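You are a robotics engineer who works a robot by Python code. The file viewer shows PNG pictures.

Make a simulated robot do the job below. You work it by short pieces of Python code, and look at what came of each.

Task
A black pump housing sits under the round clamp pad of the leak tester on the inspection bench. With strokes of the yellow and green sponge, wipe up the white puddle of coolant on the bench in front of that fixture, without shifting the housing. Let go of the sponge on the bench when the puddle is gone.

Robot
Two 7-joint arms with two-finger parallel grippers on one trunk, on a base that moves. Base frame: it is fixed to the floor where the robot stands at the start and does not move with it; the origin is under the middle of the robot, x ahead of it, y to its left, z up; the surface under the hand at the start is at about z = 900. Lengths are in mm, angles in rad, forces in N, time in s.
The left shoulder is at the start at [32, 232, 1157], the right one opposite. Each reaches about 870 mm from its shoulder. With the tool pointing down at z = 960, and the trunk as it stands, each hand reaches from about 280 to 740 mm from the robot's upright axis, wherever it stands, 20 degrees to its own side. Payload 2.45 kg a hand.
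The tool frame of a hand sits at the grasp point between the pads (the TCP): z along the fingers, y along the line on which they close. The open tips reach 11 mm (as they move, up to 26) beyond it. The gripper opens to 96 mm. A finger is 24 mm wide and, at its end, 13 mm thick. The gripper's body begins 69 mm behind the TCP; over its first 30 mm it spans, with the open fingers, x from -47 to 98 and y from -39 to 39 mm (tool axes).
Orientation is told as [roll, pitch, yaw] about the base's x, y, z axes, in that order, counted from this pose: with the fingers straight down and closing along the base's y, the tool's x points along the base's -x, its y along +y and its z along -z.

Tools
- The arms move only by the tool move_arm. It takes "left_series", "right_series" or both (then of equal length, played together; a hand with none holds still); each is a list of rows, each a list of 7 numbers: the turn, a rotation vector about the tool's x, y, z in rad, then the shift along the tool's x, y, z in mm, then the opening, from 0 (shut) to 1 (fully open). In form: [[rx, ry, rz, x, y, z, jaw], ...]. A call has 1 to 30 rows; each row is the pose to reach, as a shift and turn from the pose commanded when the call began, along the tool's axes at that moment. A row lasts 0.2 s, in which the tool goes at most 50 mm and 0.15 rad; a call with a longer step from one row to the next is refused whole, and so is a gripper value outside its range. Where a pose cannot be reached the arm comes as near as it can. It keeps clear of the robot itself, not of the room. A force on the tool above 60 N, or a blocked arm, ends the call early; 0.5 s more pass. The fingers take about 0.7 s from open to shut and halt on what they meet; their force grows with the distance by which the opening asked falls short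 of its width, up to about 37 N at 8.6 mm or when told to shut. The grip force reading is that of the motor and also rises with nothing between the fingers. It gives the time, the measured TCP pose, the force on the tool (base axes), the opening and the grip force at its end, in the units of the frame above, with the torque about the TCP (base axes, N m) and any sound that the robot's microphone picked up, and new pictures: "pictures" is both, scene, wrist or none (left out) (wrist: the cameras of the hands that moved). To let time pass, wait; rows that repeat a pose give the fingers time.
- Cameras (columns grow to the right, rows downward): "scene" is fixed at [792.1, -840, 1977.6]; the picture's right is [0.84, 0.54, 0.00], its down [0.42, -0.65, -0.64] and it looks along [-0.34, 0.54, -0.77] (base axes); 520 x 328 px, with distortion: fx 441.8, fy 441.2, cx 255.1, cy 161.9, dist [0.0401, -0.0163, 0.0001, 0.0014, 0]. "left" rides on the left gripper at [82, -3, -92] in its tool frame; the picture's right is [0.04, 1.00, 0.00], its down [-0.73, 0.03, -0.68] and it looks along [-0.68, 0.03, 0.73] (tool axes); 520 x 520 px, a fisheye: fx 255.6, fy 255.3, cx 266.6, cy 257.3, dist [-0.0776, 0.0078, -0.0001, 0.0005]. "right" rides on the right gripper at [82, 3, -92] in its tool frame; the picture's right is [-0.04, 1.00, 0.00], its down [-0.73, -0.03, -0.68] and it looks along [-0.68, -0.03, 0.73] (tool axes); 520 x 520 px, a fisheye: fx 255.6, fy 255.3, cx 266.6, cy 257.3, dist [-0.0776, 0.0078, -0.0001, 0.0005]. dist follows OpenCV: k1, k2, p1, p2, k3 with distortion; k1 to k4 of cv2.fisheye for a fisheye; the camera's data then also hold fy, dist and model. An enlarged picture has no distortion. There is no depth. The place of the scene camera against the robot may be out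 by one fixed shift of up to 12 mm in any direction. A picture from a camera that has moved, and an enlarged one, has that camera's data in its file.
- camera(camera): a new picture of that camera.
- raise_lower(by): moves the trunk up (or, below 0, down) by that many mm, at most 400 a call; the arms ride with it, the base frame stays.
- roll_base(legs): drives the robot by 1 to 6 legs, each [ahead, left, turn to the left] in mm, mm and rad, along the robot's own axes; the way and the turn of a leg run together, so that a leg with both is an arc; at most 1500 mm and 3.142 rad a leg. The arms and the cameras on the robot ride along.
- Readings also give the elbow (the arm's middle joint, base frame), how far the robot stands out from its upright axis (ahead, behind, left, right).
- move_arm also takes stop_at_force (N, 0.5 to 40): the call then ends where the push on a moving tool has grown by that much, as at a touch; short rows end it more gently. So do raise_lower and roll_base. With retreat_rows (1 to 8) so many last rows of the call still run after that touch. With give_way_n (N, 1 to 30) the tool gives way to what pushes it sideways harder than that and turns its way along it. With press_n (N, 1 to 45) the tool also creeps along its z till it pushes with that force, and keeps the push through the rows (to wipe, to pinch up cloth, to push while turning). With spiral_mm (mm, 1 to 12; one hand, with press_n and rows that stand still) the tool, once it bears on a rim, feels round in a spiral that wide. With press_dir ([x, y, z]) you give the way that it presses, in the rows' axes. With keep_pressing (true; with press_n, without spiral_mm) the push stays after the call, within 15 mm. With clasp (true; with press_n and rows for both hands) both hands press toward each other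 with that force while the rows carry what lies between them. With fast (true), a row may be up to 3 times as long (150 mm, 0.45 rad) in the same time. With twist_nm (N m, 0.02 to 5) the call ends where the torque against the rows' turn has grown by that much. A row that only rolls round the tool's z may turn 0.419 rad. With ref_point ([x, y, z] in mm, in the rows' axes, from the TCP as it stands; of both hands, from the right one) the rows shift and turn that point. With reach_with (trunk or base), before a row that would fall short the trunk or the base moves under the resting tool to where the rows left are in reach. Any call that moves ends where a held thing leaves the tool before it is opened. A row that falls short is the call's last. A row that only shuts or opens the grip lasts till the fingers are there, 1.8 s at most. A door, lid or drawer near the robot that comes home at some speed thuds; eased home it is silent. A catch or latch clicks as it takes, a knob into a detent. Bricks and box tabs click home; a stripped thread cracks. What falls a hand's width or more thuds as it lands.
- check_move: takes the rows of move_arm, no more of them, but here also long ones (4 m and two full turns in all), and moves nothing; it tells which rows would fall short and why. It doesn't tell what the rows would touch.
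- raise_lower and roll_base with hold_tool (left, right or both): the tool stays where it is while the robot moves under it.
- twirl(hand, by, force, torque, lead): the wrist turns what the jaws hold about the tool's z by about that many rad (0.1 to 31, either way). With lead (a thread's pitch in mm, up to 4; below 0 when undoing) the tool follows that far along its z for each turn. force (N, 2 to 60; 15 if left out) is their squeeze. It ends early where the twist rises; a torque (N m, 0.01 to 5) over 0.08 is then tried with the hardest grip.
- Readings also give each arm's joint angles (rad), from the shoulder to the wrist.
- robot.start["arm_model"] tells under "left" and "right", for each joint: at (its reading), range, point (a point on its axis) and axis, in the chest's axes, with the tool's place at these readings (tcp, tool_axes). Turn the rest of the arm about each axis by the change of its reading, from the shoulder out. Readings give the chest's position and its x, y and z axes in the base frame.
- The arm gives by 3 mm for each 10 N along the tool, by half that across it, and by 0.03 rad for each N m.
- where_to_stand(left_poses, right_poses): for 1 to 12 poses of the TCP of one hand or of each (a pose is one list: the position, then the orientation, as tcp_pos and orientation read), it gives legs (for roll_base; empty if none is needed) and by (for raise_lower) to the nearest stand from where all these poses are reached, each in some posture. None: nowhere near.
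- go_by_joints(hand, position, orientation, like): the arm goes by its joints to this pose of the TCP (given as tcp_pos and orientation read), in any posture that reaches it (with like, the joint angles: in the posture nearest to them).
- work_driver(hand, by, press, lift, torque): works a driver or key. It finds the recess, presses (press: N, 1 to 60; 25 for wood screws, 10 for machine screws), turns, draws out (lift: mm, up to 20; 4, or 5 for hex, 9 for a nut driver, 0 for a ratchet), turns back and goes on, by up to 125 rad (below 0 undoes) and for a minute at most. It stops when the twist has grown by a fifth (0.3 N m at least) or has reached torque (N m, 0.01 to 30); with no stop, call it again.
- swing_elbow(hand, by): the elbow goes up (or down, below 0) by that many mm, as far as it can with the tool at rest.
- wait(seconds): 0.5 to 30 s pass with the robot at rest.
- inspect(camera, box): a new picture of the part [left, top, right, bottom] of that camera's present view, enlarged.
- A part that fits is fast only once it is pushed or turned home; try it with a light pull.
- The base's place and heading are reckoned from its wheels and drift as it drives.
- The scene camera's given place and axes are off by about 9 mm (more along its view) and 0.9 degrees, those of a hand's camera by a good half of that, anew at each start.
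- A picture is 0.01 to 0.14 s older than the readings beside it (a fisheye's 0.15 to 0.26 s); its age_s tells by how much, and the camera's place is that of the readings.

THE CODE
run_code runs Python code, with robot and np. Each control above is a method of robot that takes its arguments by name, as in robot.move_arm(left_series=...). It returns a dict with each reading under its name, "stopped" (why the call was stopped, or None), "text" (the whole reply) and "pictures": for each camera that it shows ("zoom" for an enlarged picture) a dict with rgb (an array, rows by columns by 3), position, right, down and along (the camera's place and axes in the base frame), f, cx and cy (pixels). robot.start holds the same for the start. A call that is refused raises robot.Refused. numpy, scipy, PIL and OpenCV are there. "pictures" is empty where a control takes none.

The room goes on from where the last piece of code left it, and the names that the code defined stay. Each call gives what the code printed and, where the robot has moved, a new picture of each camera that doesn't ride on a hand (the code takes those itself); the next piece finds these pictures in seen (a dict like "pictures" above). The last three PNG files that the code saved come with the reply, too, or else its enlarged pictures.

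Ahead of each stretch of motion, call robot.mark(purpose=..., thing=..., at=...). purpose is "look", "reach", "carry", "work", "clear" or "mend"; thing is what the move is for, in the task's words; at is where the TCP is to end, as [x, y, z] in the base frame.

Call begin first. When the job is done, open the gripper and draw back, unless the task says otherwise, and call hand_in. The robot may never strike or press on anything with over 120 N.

Request:
begin()

```text
The code runs in /workdir/runs/start0.
time: 0.0
left_tcp_pos: [522.0, -43.3, 1298.0]
left_orientation: [0.002, 0.002, 0.001]
left_ft_force: [-0.1, 1.0, 0.0]
left_torque: [0.03, -0.02, 0.0]
left_finger_gap: 95.9
left_grip_force: 0.0
left_joint angles: [2.297, -0.213, -1.765, 0.449, -0.965, 2.005, -2.405]
left_elbow: [294.4, 129.6, 1357.8]
right_tcp_pos: [264.3, -406.6, 1108.3]
right_orientation: [0.0, 0.003, 0.0]
right_ft_force: [0.0, -0.1, 0.3]
right_torque: [0.03, 0.01, 0.01]
right_finger_gap: 96.1
right_grip_force: 0.0
right_joint angles: [0.784, 1.831, -0.264, 2.297, -1.101, 1.785, -2.492]
right_elbow: [0.5, -564.9, 1236.6]
trunk travel left (down, up): [-325.0, 242.0]
robot x, y, heading: [0.1, -1.8, 0.001]
stands out: [576.0, 281.0, 295.0, 648.0]
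chest position: [16.2, -4.3, 1157.3]
chest axes: [[0.9982, 0.0002, -0.0597], [0.0, 1.0, 0.0033], [0.0597, -0.0033, 0.9982]]
at 0 s; pictures: scene
```

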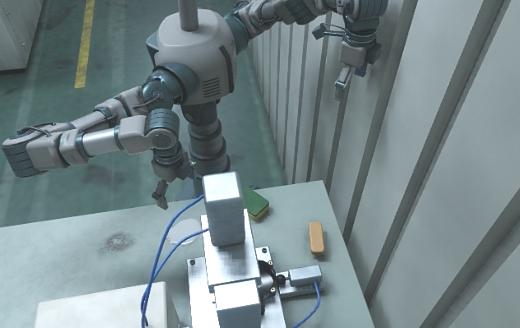

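```python
from PIL import Image
import cv2
print(robot.start.keys())
print(robot.start['text'])
def save(p,name,s=1):
    im=Image.fromarray(p['rgb'])
    if s!=1: im=im.resize((int(im.width*s),int(im.height*s)),Image.LANCZOS)
    im.save(name)
def meta(p): return {k:v for k,v in p.items() if k!='rgb'}
S0=robot.camera(camera='scene')['pictures']['scene']
L0=robot.camera(camera='left')['pictures']['left']
R0=robot.camera(camera='right')['pictures']['right']
print(meta(S0),meta(L0),meta(R0))
Z0=robot.inspect(camera='scene',box=[140,160,340,320])['pictures']['zoom']
print(meta(Z0),Z0['rgb'].shape)
save(L0,'L0.png',2);save(R0,'R0.png',2);save(Z0,'Z0.png')
```

```text
dict_keys(['stopped', 'text', 'time', 'left_tcp_pos', 'left_orientation', 'left_ft_force', 'left_torque', 'left_finger_gap', 'left_grip_force', 'left_joint angles', 'left_elbow', 'right_tcp_pos', 'right_orientation', 'right_ft_force', 'right_torque', 'right_finger_gap', 'right_grip_force', 'right_joint angles', 'right_elbow', 'trunk travel left (down, up)', 'robot x, y, heading', 'stands out', 'chest position', 'chest axes', 'pictures', 'arm_model'])
time: 0.0
left_tcp_pos: [522.0, -43.3, 1298.0]
left_orientation: [0.002, 0.002, 0.001]
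left_ft_force: [-0.1, 1.0, 0.0]
left_torque: [0.03, -0.02, 0.0]
left_finger_gap: 95.9
left_grip_force: 0.0
left_joint angles: [2.297, -0.213, -1.765, 0.449, -0.965, 2.005, -2.405]
left_elbow: [294.4, 129.6, 1357.8]
right_tcp_pos: [264.3, -406.6, 1108.3]
right_orientation: [0.0, 0.003, 0.0]
right_ft_force: [0.0, -0.1, 0.3]
right_torque: [0.03, 0.01, 0.01]
right_finger_gap: 96.1
right_grip_force: 0.0
right_joint angles: [0.784, 1.831, -0.264, 2.297, -1.101, 1.785, -2.492]
right_elbow: [0.5, -564.9, 1236.6]
trunk travel left (down, up): [-325.0, 242.0]
robot x, y, heading: [0.1, -1.8, 0.001]
stands out: [576.0, 281.0, 295.0, 648.0]
chest position: [16.2, -4.3, 1157.3]
chest axes: [[0.9982, 0.0002, -0.0597], [0.0, 1.0, 0.0033], [0.0597, -0.0033, 0.9982]]
{'position': array([ 792.1, -840. , 1977.6]), 'right': array([0.8419, 0.5396, 0.    ]), 'down': array([ 0.4154, -0.6481, -0.6383]), 'along': array([-0.3444,  0.5374, -0.7698]), 'f': 441.8, 'cx': 255.1, 'cy': 161.9, 'fy': 441.2, 'dist': array([ 0.0401, -0.0163,  0.0001,  0.0014,  0.    ]), 'model': 'radial', 'age_s': 0.121} {'position': array([ 440.7,  -45.8, 1389.4]), 'right': array([-4.110e-02,  9.991e-01,  1.000e-04]), 'down': array([0.733 , 0.0301, 0.6795]), 'along': array([ 0.6789,  0.0281, -0.7337]), 'f': 255.6, 'cx': 266.6, 'cy': 257.3, 'fy': 255.3, 'dist': array([-0.0776,  0.0078, -0.0001,  0.0005]), 'model': 'fisheye', 'age_s': 0.191} {'position': array([ 182.3, -403.6, 1199.6]), 'right': array([0.0402, 0.9992, 0.001 ]), 'down': array([ 0.7339, -0.0302,  0.6786]), 'along': array([ 0.6781, -0.0264, -0.7345]), 'f': 255.6, 'cx': 266.6, 'cy': 257.3, 'fy': 255.3, 'dist': array([-0.0776,  0.0078, -0.0001,  0.0005]), 'model': 'fisheye', 'age_s': 0.201}
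{'position': array([ 792.1, -840. , 1977.6]), 'right': array([0.8419, 0.5396, 0.    ]), 'down': array([ 0.4154, -0.6481, -0.6383]), 'along': array([-0.3444,  0.5374, -0.7698]), 'f': 907.2, 'cx': 291.0, 'cy': 3.8, 'age_s': 0.121} (327, 520, 3)
at 0 s; pictures: L0.png, R0.png, Z0.png
```

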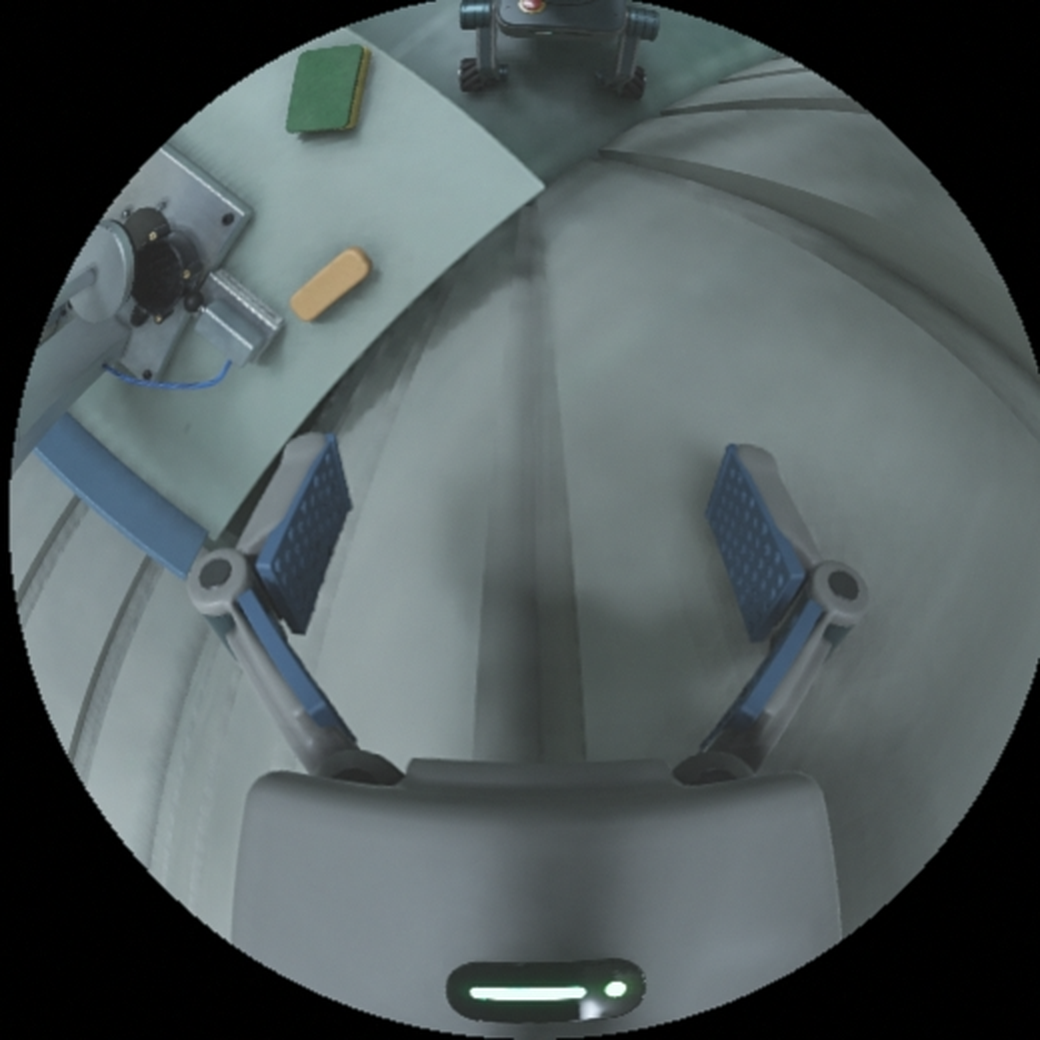

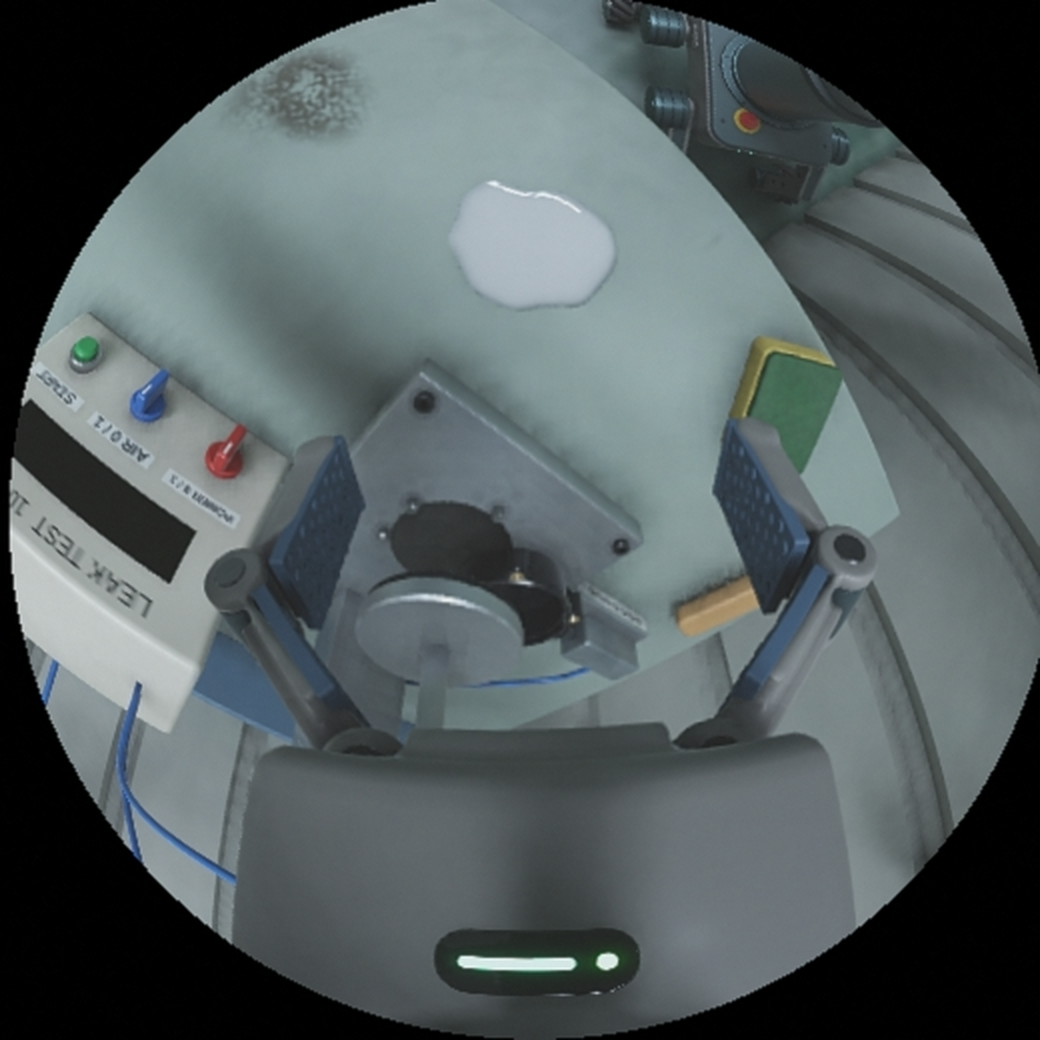

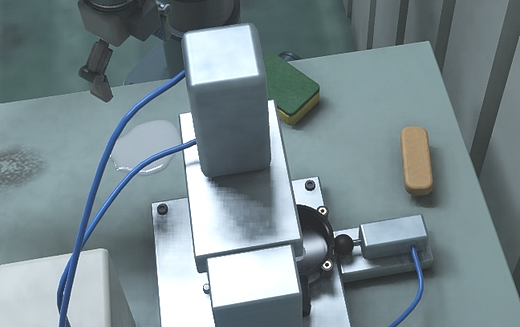

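```python
from scipy.spatial.transform import Rotation as Rot
def Kof(p): return np.array([[p['f'],0,p['cx']],[0,p.get('fy',p['f']),p['cy']],[0,0,1.]])
def Rof(p): return np.stack([p['right'],p['down'],p['along']],1)
def ray(p,uv):
    uv=np.array(uv,float).reshape(-1,1,2); K=Kof(p); m=p.get('model')
    if m=='fisheye':
        xd=(uv[:,0,0]-K[0,2])/K[0,0]; yd=(uv[:,0,1]-K[1,2])/K[1,1]; td=np.hypot(xd,yd); t=td.copy(); k=p['dist']
        for i in range(30): t=td/(1+k[0]*t**2+k[1]*t**4+k[2]*t**6+k[3]*t**8)
        d=np.stack([np.sin(t)*xd/np.maximum(td,1e-9),np.sin(t)*yd/np.maximum(td,1e-9),np.cos(t)],1)
    else:
        n=cv2.undistortPoints(uv,K,np.array(p['dist']) if m else None).reshape(-1,2)
        d=np.c_[n,np.ones(len(n))]
    d=d@Rof(p).T
    return d/np.linalg.norm(d,axis=1,keepdims=True)
def onz(p,uv,z):
    d=ray(p,uv); o=np.array(p['position'])
    return o+d*((z-o[2])/d[:,2])[:,None]
def proj(p,X):
    X=np.array(X,float).reshape(-1,3); c=(X-p['position'])@Rof(p); K=Kof(p); m=p.get('model')
    if m=='fisheye':
        r=np.hypot(c[:,0],c[:,1]); t=np.arctan2(r,c[:,2]); k=p['dist']
        td=t*(1+k[0]*t**2+k[1]*t**4+k[2]*t**6+k[3]*t**8)
        return np.stack([K[0,0]*td*c[:,0]/np.maximum(r,1e-9)+K[0,2],K[1,1]*td*c[:,1]/np.maximum(r,1e-9)+K[1,2]],1)
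    return cv2.projectPoints(c.reshape(-1,1,3),np.zeros(3),np.zeros(3),K,np.array(p['dist']) if m else None)[0].reshape(-1,2)
def tri(*obs):
    A=np.zeros((3,3));b=np.zeros(3)
    for p,uv in obs:
        d=ray(p,uv)[0];M=np.eye(3)-np.outer(d,d);A+=M;b+=M@p['position']
    X=np.linalg.solve(A,b)
    return X,[float(np.linalg.norm(np.cross(X-p['position'],ray(p,uv)[0]))) for p,uv in obs]
def ortho(p,z,x0,x1,y0,y1,s=2,grid=50):
    # picture up = +x, picture left = +y
    xs=np.arange(x1,x0,-1/s); ys=np.arange(y1,y0,-1/s)
    X,Y=np.meshgrid(xs,ys,indexing='ij')
    uv=proj(p,np.stack([X.ravel(),Y.ravel(),np.full(X.size,z)],1)).reshape(*X.shape,2).astype(np.float32)
    im=cv2.remap(p['rgb'],uv[...,0],uv[...,1],cv2.INTER_CUBIC).copy()
    if grid:
        for x in np.arange(np.ceil(x0/grid)*grid,x1,grid):
            r=int((x1-x)*s); cv2.line(im,(0,r),(12,r),(255,0,0),1); cv2.putText(im,str(int(x)),(14,r+4),0,0.4,(255,0,0),1)
            for y in np.arange(np.ceil(y0/grid)*grid,y1,grid):
                cv2.circle(im,(int((y1-y)*s),r),1,(255,0,0),-1)
        for y in np.arange(np.ceil(y0/grid)*grid,y1,grid):
            c=int((y1-y)*s); cv2.putText(im,str(int(y)),(c-15,12),0,0.4,(255,0,0),1)
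    return im
np.set_printoptions(precision=1,suppress=True)
Image.fromarray(ortho(R0,900,-50,650,-750,-50,1.4)).save('oR.png')
Image.fromarray(ortho(L0,900,-50,650,-750,-50,1.4)).save('oL.png')
Image.fromarray(ortho(S0,900,-50,650,-750,-50,1.4)).save('oS.png')
print(tri((L0,(544/2,186/2)),(R0,(899/2,515/2)),(S0,(323,180))))
print(tri((L0,(228/2,219/2)),(R0,(621/2,547/2)),(Z0,(310,185))))
```

```text
(array([497.4, -22.5, 878.6]), [18.91388949752825, 9.608951519754, 20.95059679287472])
(array([ 487.8, -347.5,  916.8]), [15.62084330760409, 5.6534585436666775, 16.17318320617066])
at 0 s; pictures: oR.png, oL.png, oS.png
```

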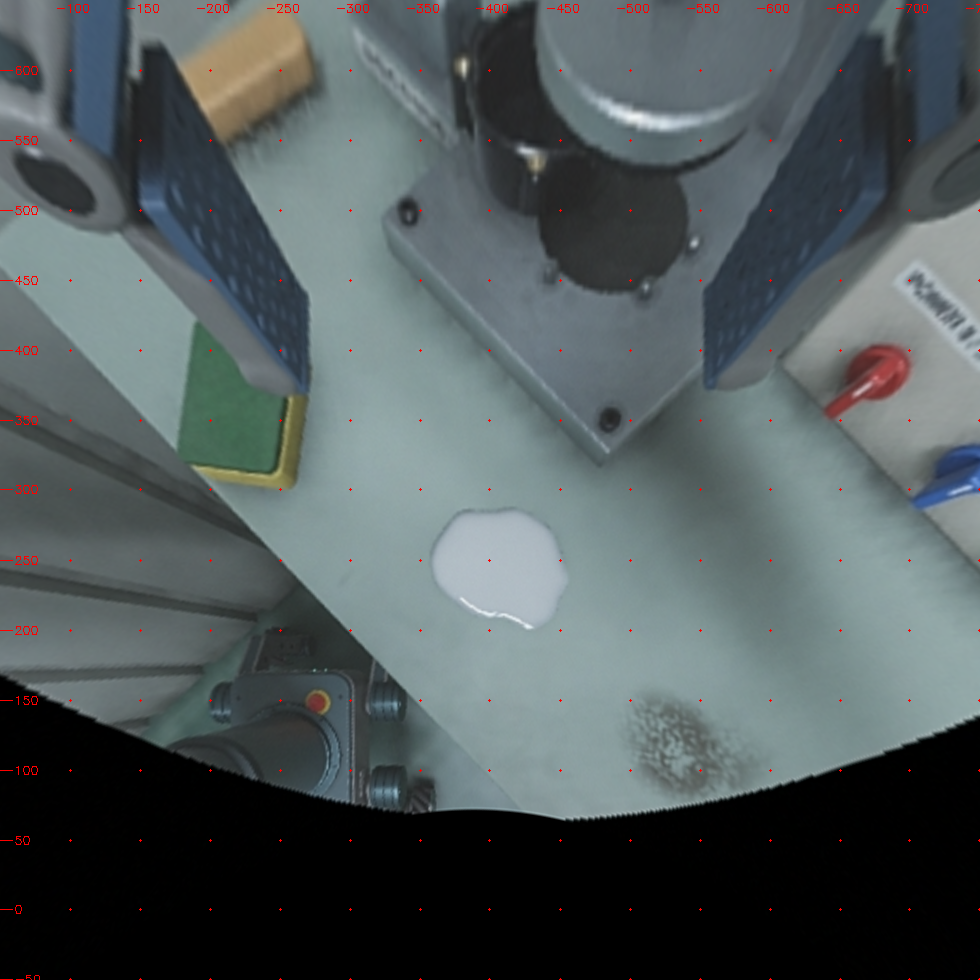

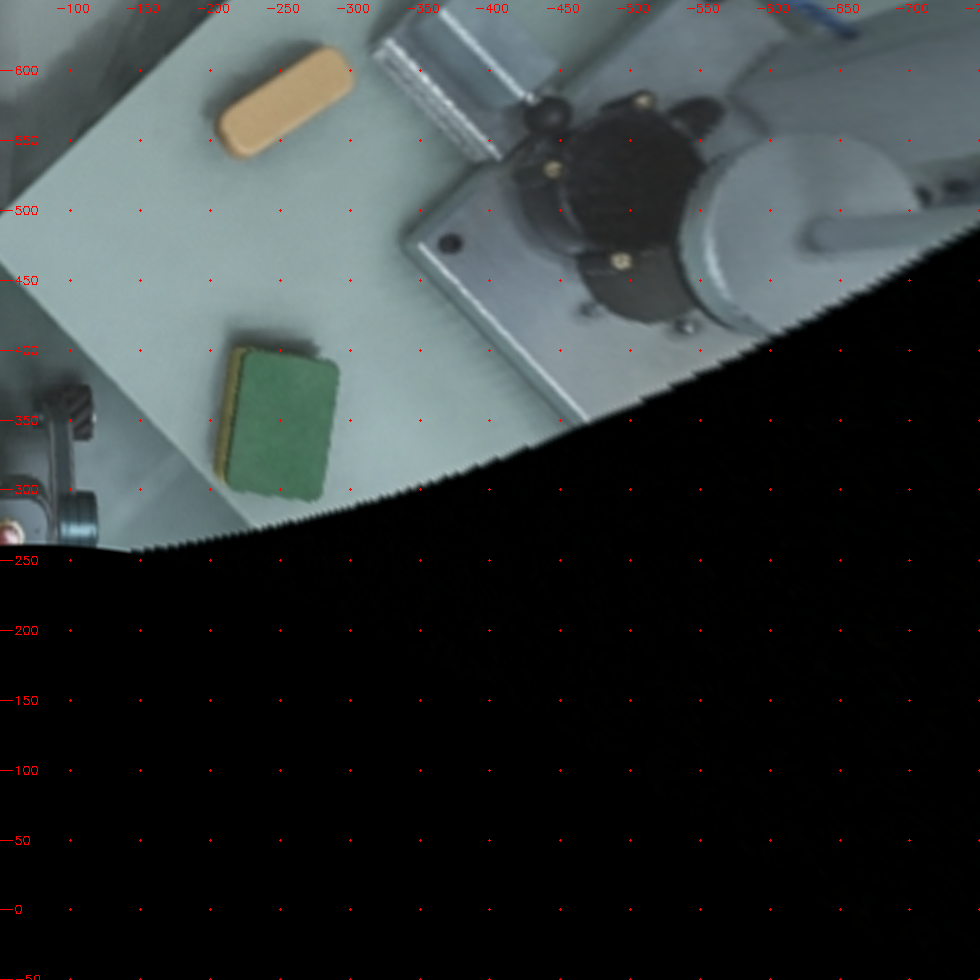

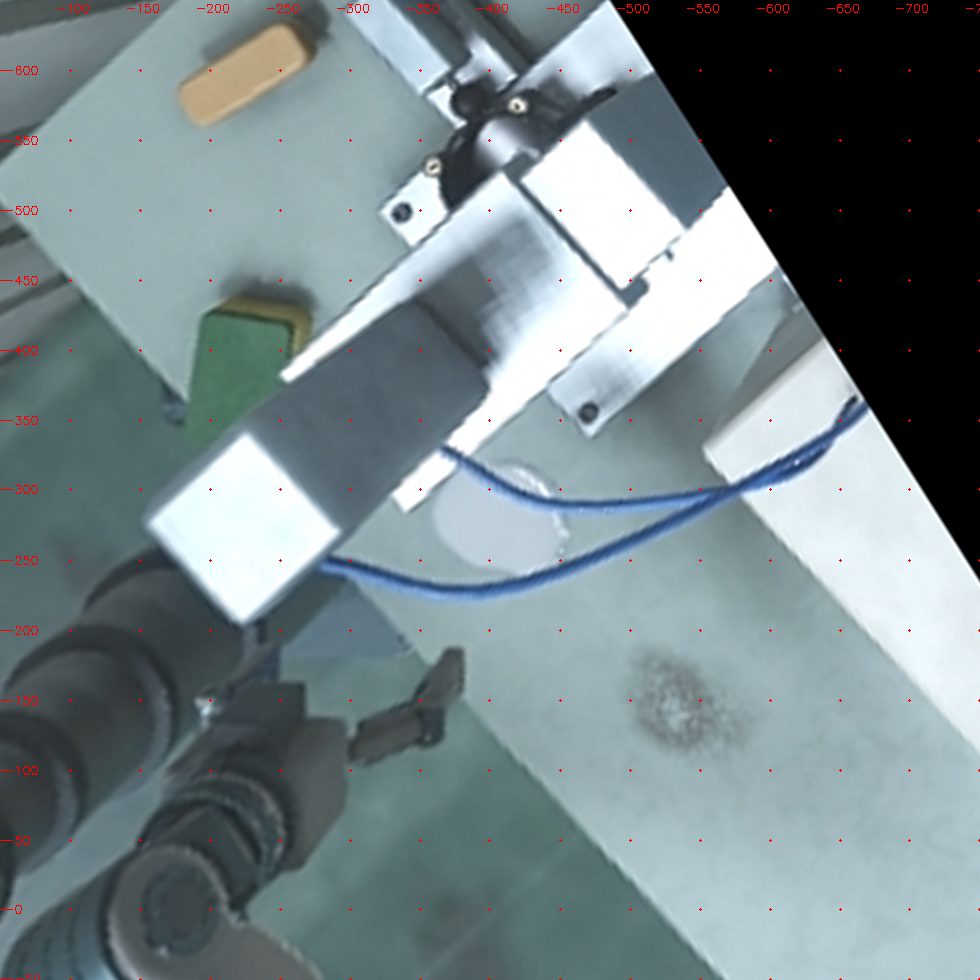

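```python
ZL=robot.inspect(camera='left',box=[120,5,210,95])['pictures']['zoom']
ZR=robot.inspect(camera='right',box=[340,150,450,260])['pictures']['zoom']
ZS=robot.inspect(camera='scene',box=[215,175,300,230])['pictures']['zoom']
for p in (ZL,ZR,ZS): print(meta(p),p['rgb'].shape)
save(ZL,'ZL.png',2);save(ZR,'ZR.png',2);save(ZS,'ZS.png',2)
print(robot.start['arm_model']['right'])
```

```text
{'position': array([ 440.7,  -45.8, 1389.4]), 'right': array([-0.,  1.,  0.]), 'down': array([0.7, 0. , 0.7]), 'along': array([ 0.7,  0. , -0.7]), 'f': 278.3, 'cx': 596.6, 'cy': 596.6, 'age_s': 0.191} (520, 520, 3)
{'position': array([ 182.3, -403.6, 1199.6]), 'right': array([0., 1., 0.]), 'down': array([ 0.7, -0. ,  0.7]), 'along': array([ 0.7, -0. , -0.7]), 'f': 696.4, 'cx': -207.2, 'cy': 468.0, 'age_s': 0.201} (520, 520, 3)
{'position': array([ 792.1, -840. , 1977.6]), 'right': array([0.8, 0.5, 0. ]), 'down': array([ 0.4, -0.6, -0.6]), 'along': array([-0.3,  0.5, -0.8]), 'f': 2629.6, 'cx': 245.8, 'cy': -78.2, 'age_s': 0.121} (327, 520, 3)
{'at': [0.78435, 1.83137, -0.26337, 2.29598, -1.10113, 1.78477, -2.4932], 'range': [[-1.15192, 2.96706], [-0.40143, 2.56563], [-2.56563, 2.56563], [0.03491, 2.51327], [-2.86234, 2.86234], [-2.00713, 2.00713], [-3.00197, 3.00197]], 'point': [[16.3, -157.5, 1.6], [16.3, -228.5, 1.9], [-2.5, -327.9, 20.9], [-20.3, -561.9, 80.8], [70.4, -525.3, 121.2], [235.1, -397.9, 176.5], [238.5, -398.2, 121.6]], 'axis': [[-0.0002, -1.0, 0.0033], [-0.7056, -0.0022, -0.7086], [-0.1827, -0.9656, 0.185], [-0.4773, 0.2516, 0.842], [0.7644, 0.5914, 0.2566], [-0.6025, 0.797, -0.0421], [0.0619, -0.006, -0.9981]], 'slides': [False, False, False, False, False, False, False], 'tcp': [247.9, -399.1, -29.7], 'tool_axes': [[-0.9981, -0.0001, -0.0619], [0.0003, 1.0, -0.006],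 [0.0619, -0.006, -0.9981]]}
at 0 s; pictures: ZL.png, ZR.png, ZS.png
```

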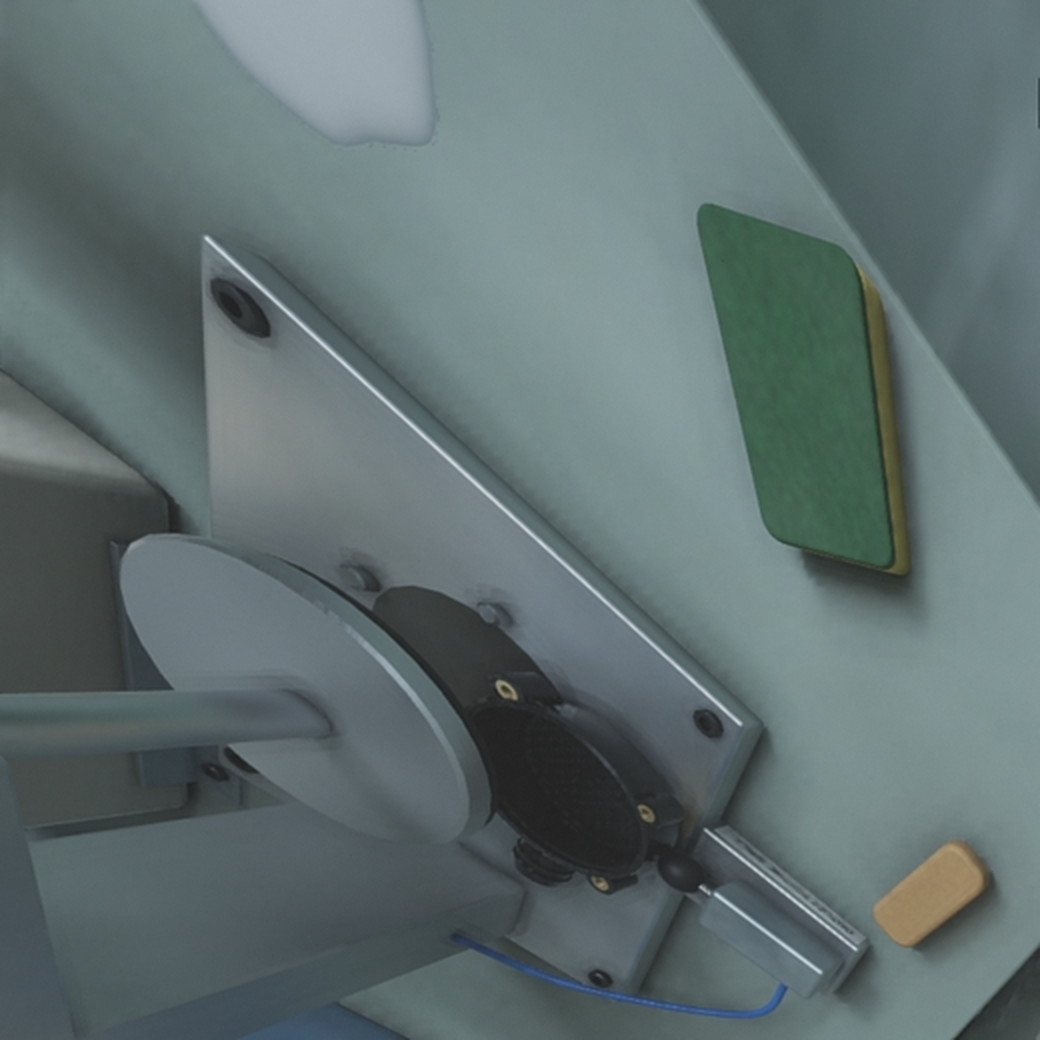

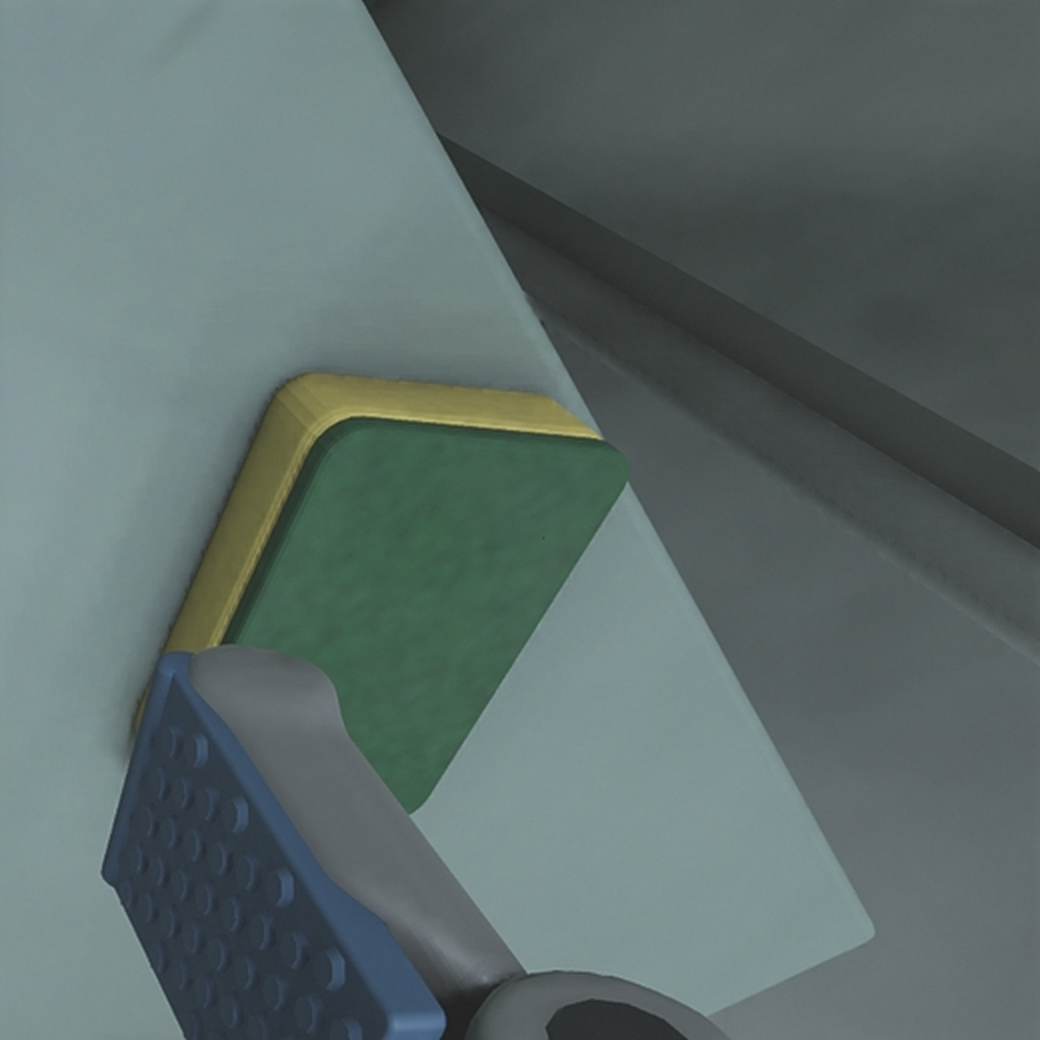

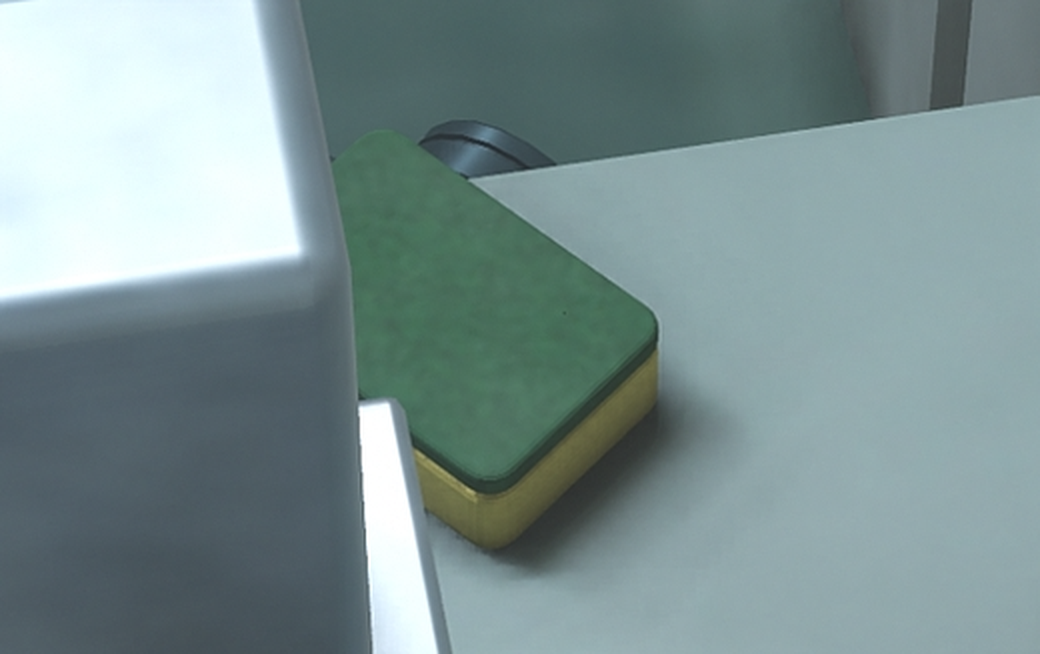

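```python
h=lambda u,v:(u/2,v/2)
print('bench corner',tri((ZR,h(876,935)),(L0,h(545,186))))
print('bolt',tri((ZL,h(708,722)),(R0,h(621,547))))
print('bolt2',tri((ZL,h(238,303)),(R0,h(424,402))))
print('sponge top corner near-left',tri((ZL,h(850,250)),(ZR,h(636,454))))
print('sponge top corner near-right',tri((ZL,h(695,200)),(ZR,h(335,422))))
for z in (920,925,930,935):
    print(z,'L',onz(ZL,[h(695,200),h(850,250),h(892,570),h(768,538)],z)[:,:2].tolist())
    print(z,'R',onz(ZR,[h(335,422),h(636,454),h(412,820)],z)[:,:2].tolist())
print('R bottom',onz(ZR,[h(292,372),h(556,396),h(128,738)],900))
print('S bottom',onz(ZS,[h(492,556),h(660,400)],900))
for z in (925,930,935): print('S top',onz(ZS,[h(490,487),h(665,316),h(382,122)],z))
Image.fromarray(ortho(ZL,930,180,520,-480,-140,3)).save('oL.png')
Image.fromarray(ortho(ZR,930,180,520,-480,-140,3)).save('oR.png')
```

```text
bench corner (array([479.4, -32.2, 895.8]), [1.4812338955921196, 1.481233895591936])
bolt (array([ 472. , -348.2,  929.3]), [2.8771649909914165, 2.8771649909914645])
bolt2 (array([ 333.8, -477.6,  933.5]), [2.249379967547742, 2.249379967547846])
sponge top corner near-left (array([ 309. , -200.3,  931.6]), [1.2520004759711683, 1.2520004759711538])
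sponge top corner near-right (array([ 300.3, -261.7,  931. ]), [1.1661528695034082, 1.1661528695034233])
920 L [[297.8556743195075, -267.6539357535924], [306.7737180731824, -204.89206925188444], [403.14755716126206, -217.36433781382271], [394.00893100854637, -281.6460821157836]]
920 R [[304.1190658953136, -255.23046570156615], [313.48239018020433, -190.67479124809952], [408.9830624611001, -202.33317068863852]]
925 L [[299.37723722620217, -265.29077069443616], [308.2002869049551, -203.19743706982342], [403.54756187833425, -215.53685232368827], [394.50627942132286, -279.1338741682358]]
925 R [[301.94061335784374, -257.88371202306894], [311.13649622133084, -194.4824666549647], [404.92935962738943, -205.93236291523655]]
930 L [[300.8988001328968, -262.92760563527986], [309.62685573672775, -201.50280488776247], [403.94756659540644, -213.70936683355376], [395.0036278340993, -276.6216662206881]]
930 R [[299.7621608203739, -260.53695834457164], [308.79060226245736, -198.29014206182987], [400.8756567936788, -209.53155514183456]]
935 L [[302.4203630395914, -260.56444057612356], [311.05342456850036, -199.8081727057015], [404.3475713124787, -211.8818813434193], [395.5009762468758, -274.1094582731403]]
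935 R [[297.58370828290407, -263.1902046660744], [306.44470830358387, -202.09781746869504], [396.82195395996814, -213.1307473684326]]
R bottom [[ 301.5 -257.3  900. ]
 [ 309.  -198.8  900. ]
 [ 394.9 -271.2  900. ]]
S bottom [[ 429.6 -274.1  900. ]
 [ 440.1 -214.4  900. ]]
S top [[ 427.3 -271.5  925. ]
 [ 436.6 -207.6  925. ]
 [ 346.8 -195.7  925. ]]
S top [[ 429.1 -274.2  930. ]
 [ 438.3 -210.6  930. ]
 [ 348.9 -198.8  930. ]]
S top [[ 430.8 -276.9  935. ]
 [ 440.  -213.6  935. ]
 [ 351.  -201.9  935. ]]
at 0 s; pictures: oL.png, oR.png
```

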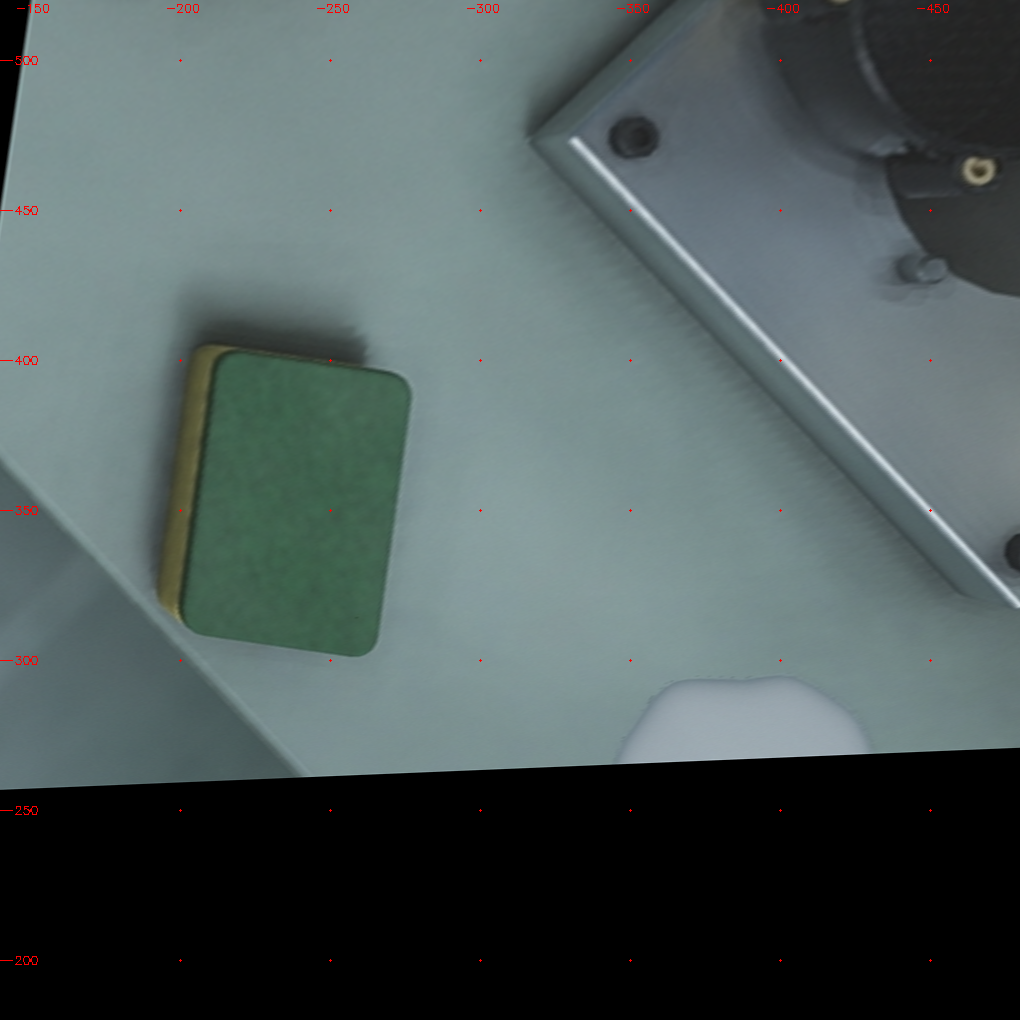

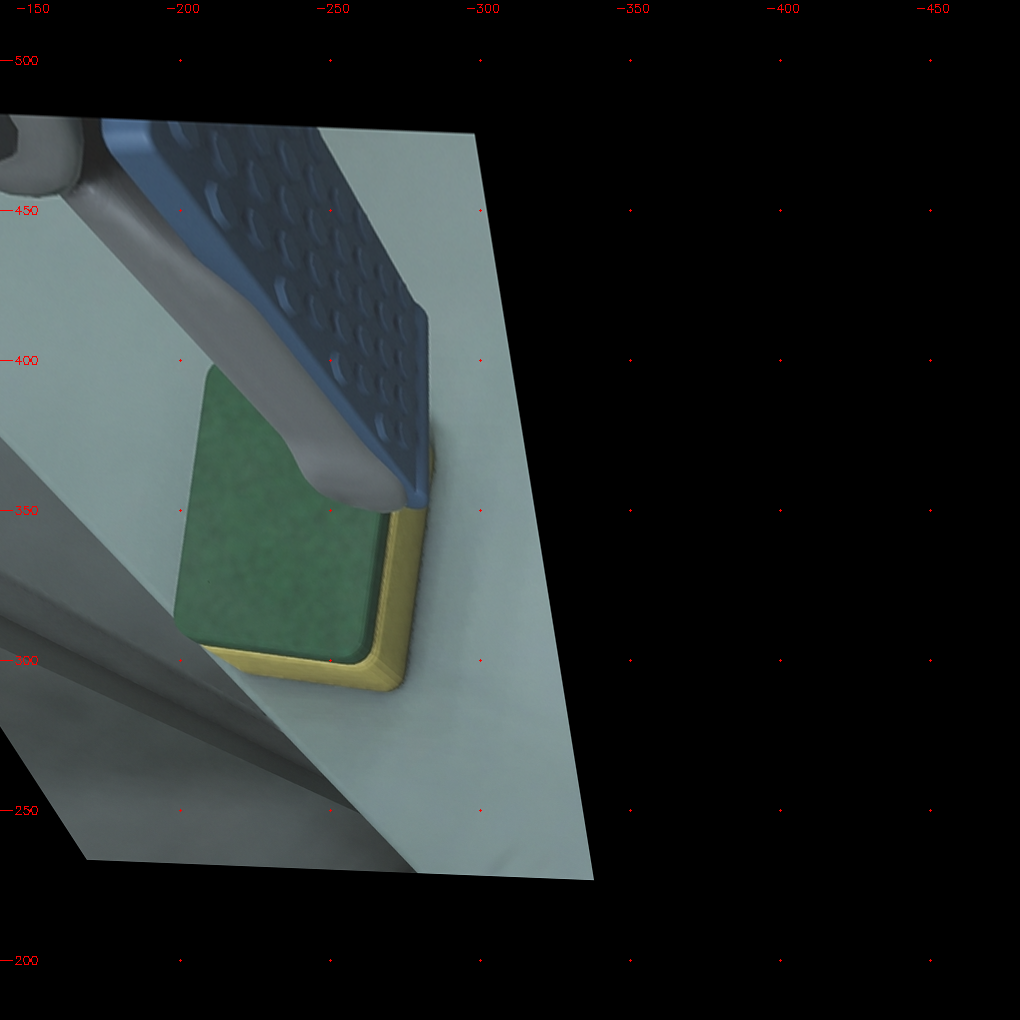

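```python
RD=np.diag([-1.,1,-1])
def RM(o): return Rot.from_euler('xyz',o).as_matrix()@RD
def Ryaw(d): return RM([0,0,np.radians(d)])
last=robot.start
cmdP=np.array(last['right_tcp_pos'],float); cmdR=RM(last['right_orientation'])
def rows_of(poses):
    out=[]
    for P,R,j in poses:
        out.append(list(map(float,np.r_[Rot.from_matrix(cmdR.T@R).as_rotvec(),cmdR.T@(np.array(P)-cmdP),j])))
    return out
def ease(n):
    t=np.arange(1,n+1)/n
    return 0.5-0.5*np.cos(np.pi*t)
def bez(pts,n,R1,j0,j1=None):
    from math import comb
    pts=np.array([cmdP]+[np.array(p,float) for p in pts]); m=len(pts)-1
    tt=np.linspace(0,1,400)
    C=sum(comb(m,i)*((1-tt)**(m-i)*tt**i)[:,None]*pts[i] for i in range(m+1))
    s=np.r_[0,np.cumsum(np.linalg.norm(np.diff(C,axis=0),axis=1))]; s/=s[-1]
    rv=Rot.from_matrix(cmdR.T@R1).as_rotvec(); j1=j0 if j1 is None else j1
    return [(np.array([np.interp(e,s,C[:,k]) for k in range(3)]),cmdR@Rot.from_rotvec(rv*e).as_matrix(),j0+(j1-j0)*e) for e in ease(n)]
def go(poses,**kw):
    global cmdP,cmdR,last
    last=robot.move_arm(right_series=rows_of(poses),**kw)
    if last['stopped'] or 'press_n' in kw:
        cmdP=np.array(last['right_tcp_pos'],float); cmdR=poses[-1][1] if not last['stopped'] else RM(last['right_orientation'])
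    else:
        cmdP=np.array(poses[-1][0],float); cmdR=poses[-1][1]
    print('\n'.join(l for l in last['text'].split('\n') if not l.startswith('left_')))
    return last
plan=[([352,-238,1000],Ryaw(-7.5),1),([352,-238,932],Ryaw(-7.5),1),([310,-335,960],Ryaw(-45),1),([310,-335,930],Ryaw(-45),1),([175,-475,930],Ryaw(-45),1),([195,-495,930],Ryaw(-45),1),([155,-455,930],Ryaw(-45),1)]
print(robot.check_move(right_series=rows_of(plan))['text'])
path=bez([[335,-270,1090],[352,-238,1050],[352,-238,1000]],9,Ryaw(-7.5),1)
print(robot.check_move(right_series=rows_of(path))['text'])
print(np.array([p[0] for p in path]))
```

```text
right hand would fall short: row 7 (row 7: joint 4 at its end (1 is at the shoulder); short by 10.0 mm and 0.0 rad; the last pose is in reach with the trunk moved by 50.0 mm; with reach_with the robot looks for a place from which the rows are in reach)
every row is in reach
[[ 267.6 -400.2 1107.4]
 [ 277.1 -382.  1104.6]
 [ 291.5 -354.1 1099.1]
 [ 308.9 -320.5 1090. ]
 [ 326.9 -286.  1075.5]
 [ 341.8 -257.4 1053.8]
 [ 349.9 -242.  1027.5]
 [ 351.9 -238.2 1007.2]
 [ 352.  -238.  1000. ]]
at 0 s; pictures: scene
```

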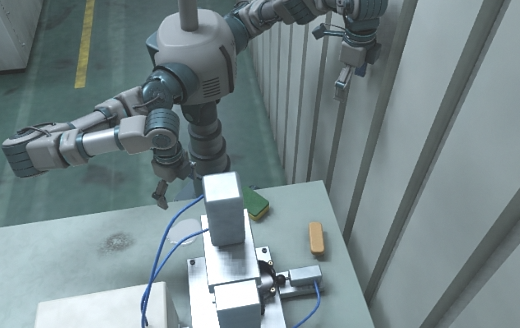

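```python
E=np.array([-1,-1,0])/2**.5; N=np.array([1,-1,0])/2**.5
ZP=robot.inspect(camera='right',box=[205,65,330,180])['pictures']['zoom']
im=ortho(ZP,900,150,350,-510,-310,4,grid=0).astype(int)
m=((im[...,2]-im[...,1])>0)&(im.sum(2)>400)
from scipy import ndimage as ni
lab,n=ni.label(ni.binary_opening(m,iterations=3)); k=np.argmax(np.bincount(lab.ravel())[1:])+1; m=ni.binary_fill_holes(lab==k)
r,c=np.nonzero(m); PP=np.stack([350-r/4,-310-c/4,900+0*r],1)
print('area',m.sum()/16,'centre',PP.mean(0),'E',(PP@E).min(),(PP@E).max(),'N',(PP@N).min(),(PP@N).max())
Image.fromarray(ortho(ZP,900,150,350,-510,-310,4)).save('oP.png')
def EN(e,n,z): return E*e+N*n+np.array([0,0,z])
for nn in (440,450,460,470,480):
    plan=[([352,-238,1000],Ryaw(-7.5),1),([352,-238,932],Ryaw(-7.5),1),(EN(10,nn,960),Ryaw(-45),1)]+[(EN(e,nn,930),Ryaw(-45),1) for e in range(10,231,20)]
    print(nn,robot.check_move(right_series=rows_of(plan))['text'])
```

```text
area 7372.3125 centre [ 235.8 -406.3  900. ] E 66.82159082212873 172.5340546095176 N 384.1357588795919 503.9903582907117
440 right hand would fall short: row 8, 9, 10, 11, 12, 13, 14 (row 8: joint 4 at its end (1 is at the shoulder); short by 11.0 mm and 0.0 rad; another posture of the arm reaches the last pose; with reach_with the robot looks for a place from which the rows are in reach)
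450 every row is in reach
460 every row is in reach
470 every row is in reach
480 every row is in reach
at 0 s; pictures: scene, oP.png
```

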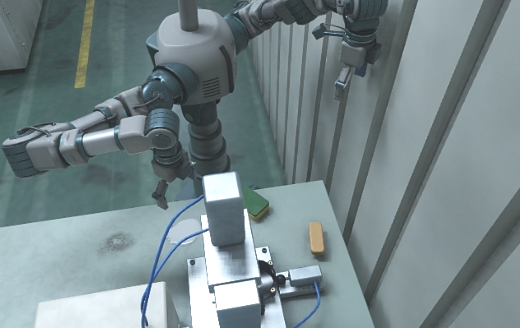

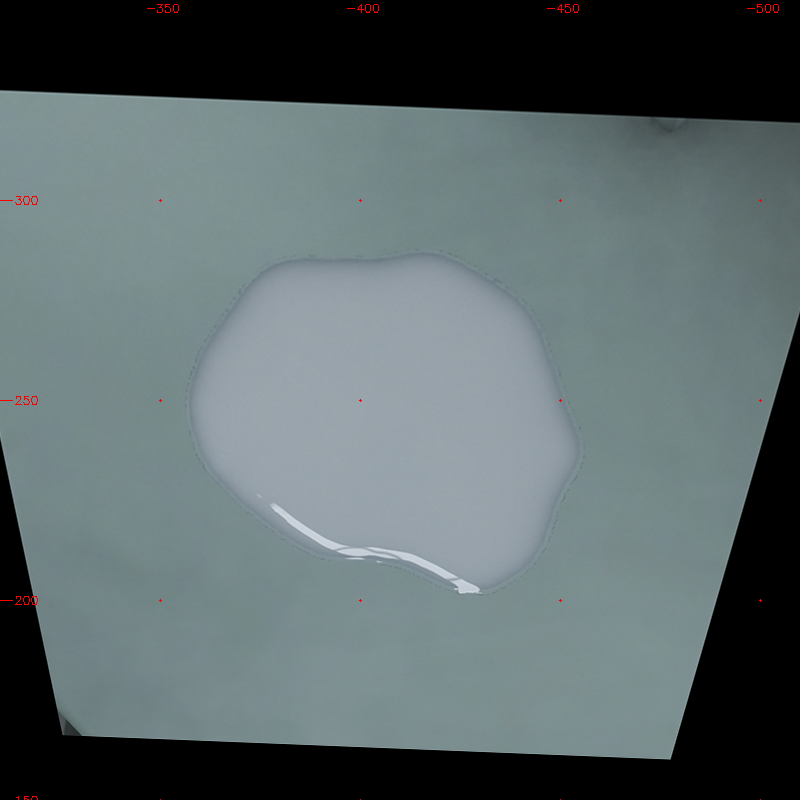

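```python
robot.mark(purpose='reach',thing='yellow and green sponge',at=[352,-238,932])
r=go(path,pictures='wrist')
R1=r['pictures']['right']
save(R1,'R1.png',2)
Image.fromarray(ortho(R1,930,270,440,-325,-155,5,grid=20)).save('oR.png')
```

```text
time: 3.0
right_tcp_pos: [351.8, -238.0, 1001.2]
right_orientation: [0.001, -0.004, -0.128]
right_ft_force: [0.3, 0.0, -0.7]
right_torque: [0.01, 0.02, -0.01]
right_finger_gap: 96.1
right_grip_force: 0.0
right_joint angles: [-0.485, 2.351, 0.545, 2.327, -1.161, 1.042, -1.95]
right_elbow: [183.8, -465.0, 1360.8]
right joints allow a turn about the tool's z of: [5.061, -1.047]
trunk travel left (down, up): [-325.0, 242.0]
robot x, y, heading: [0.1, -1.8, 0.001]
stands out: [576.0, 281.0, 296.0, 547.0]
chest position: [15.7, -2.3, 1156.9]
chest axes: [[0.9982, 0.0002, -0.0601], [0.0, 1.0, 0.0024], [0.0601, -0.0024, 0.9982]]
at 3 s; pictures: scene, R1.png, oR.png
```

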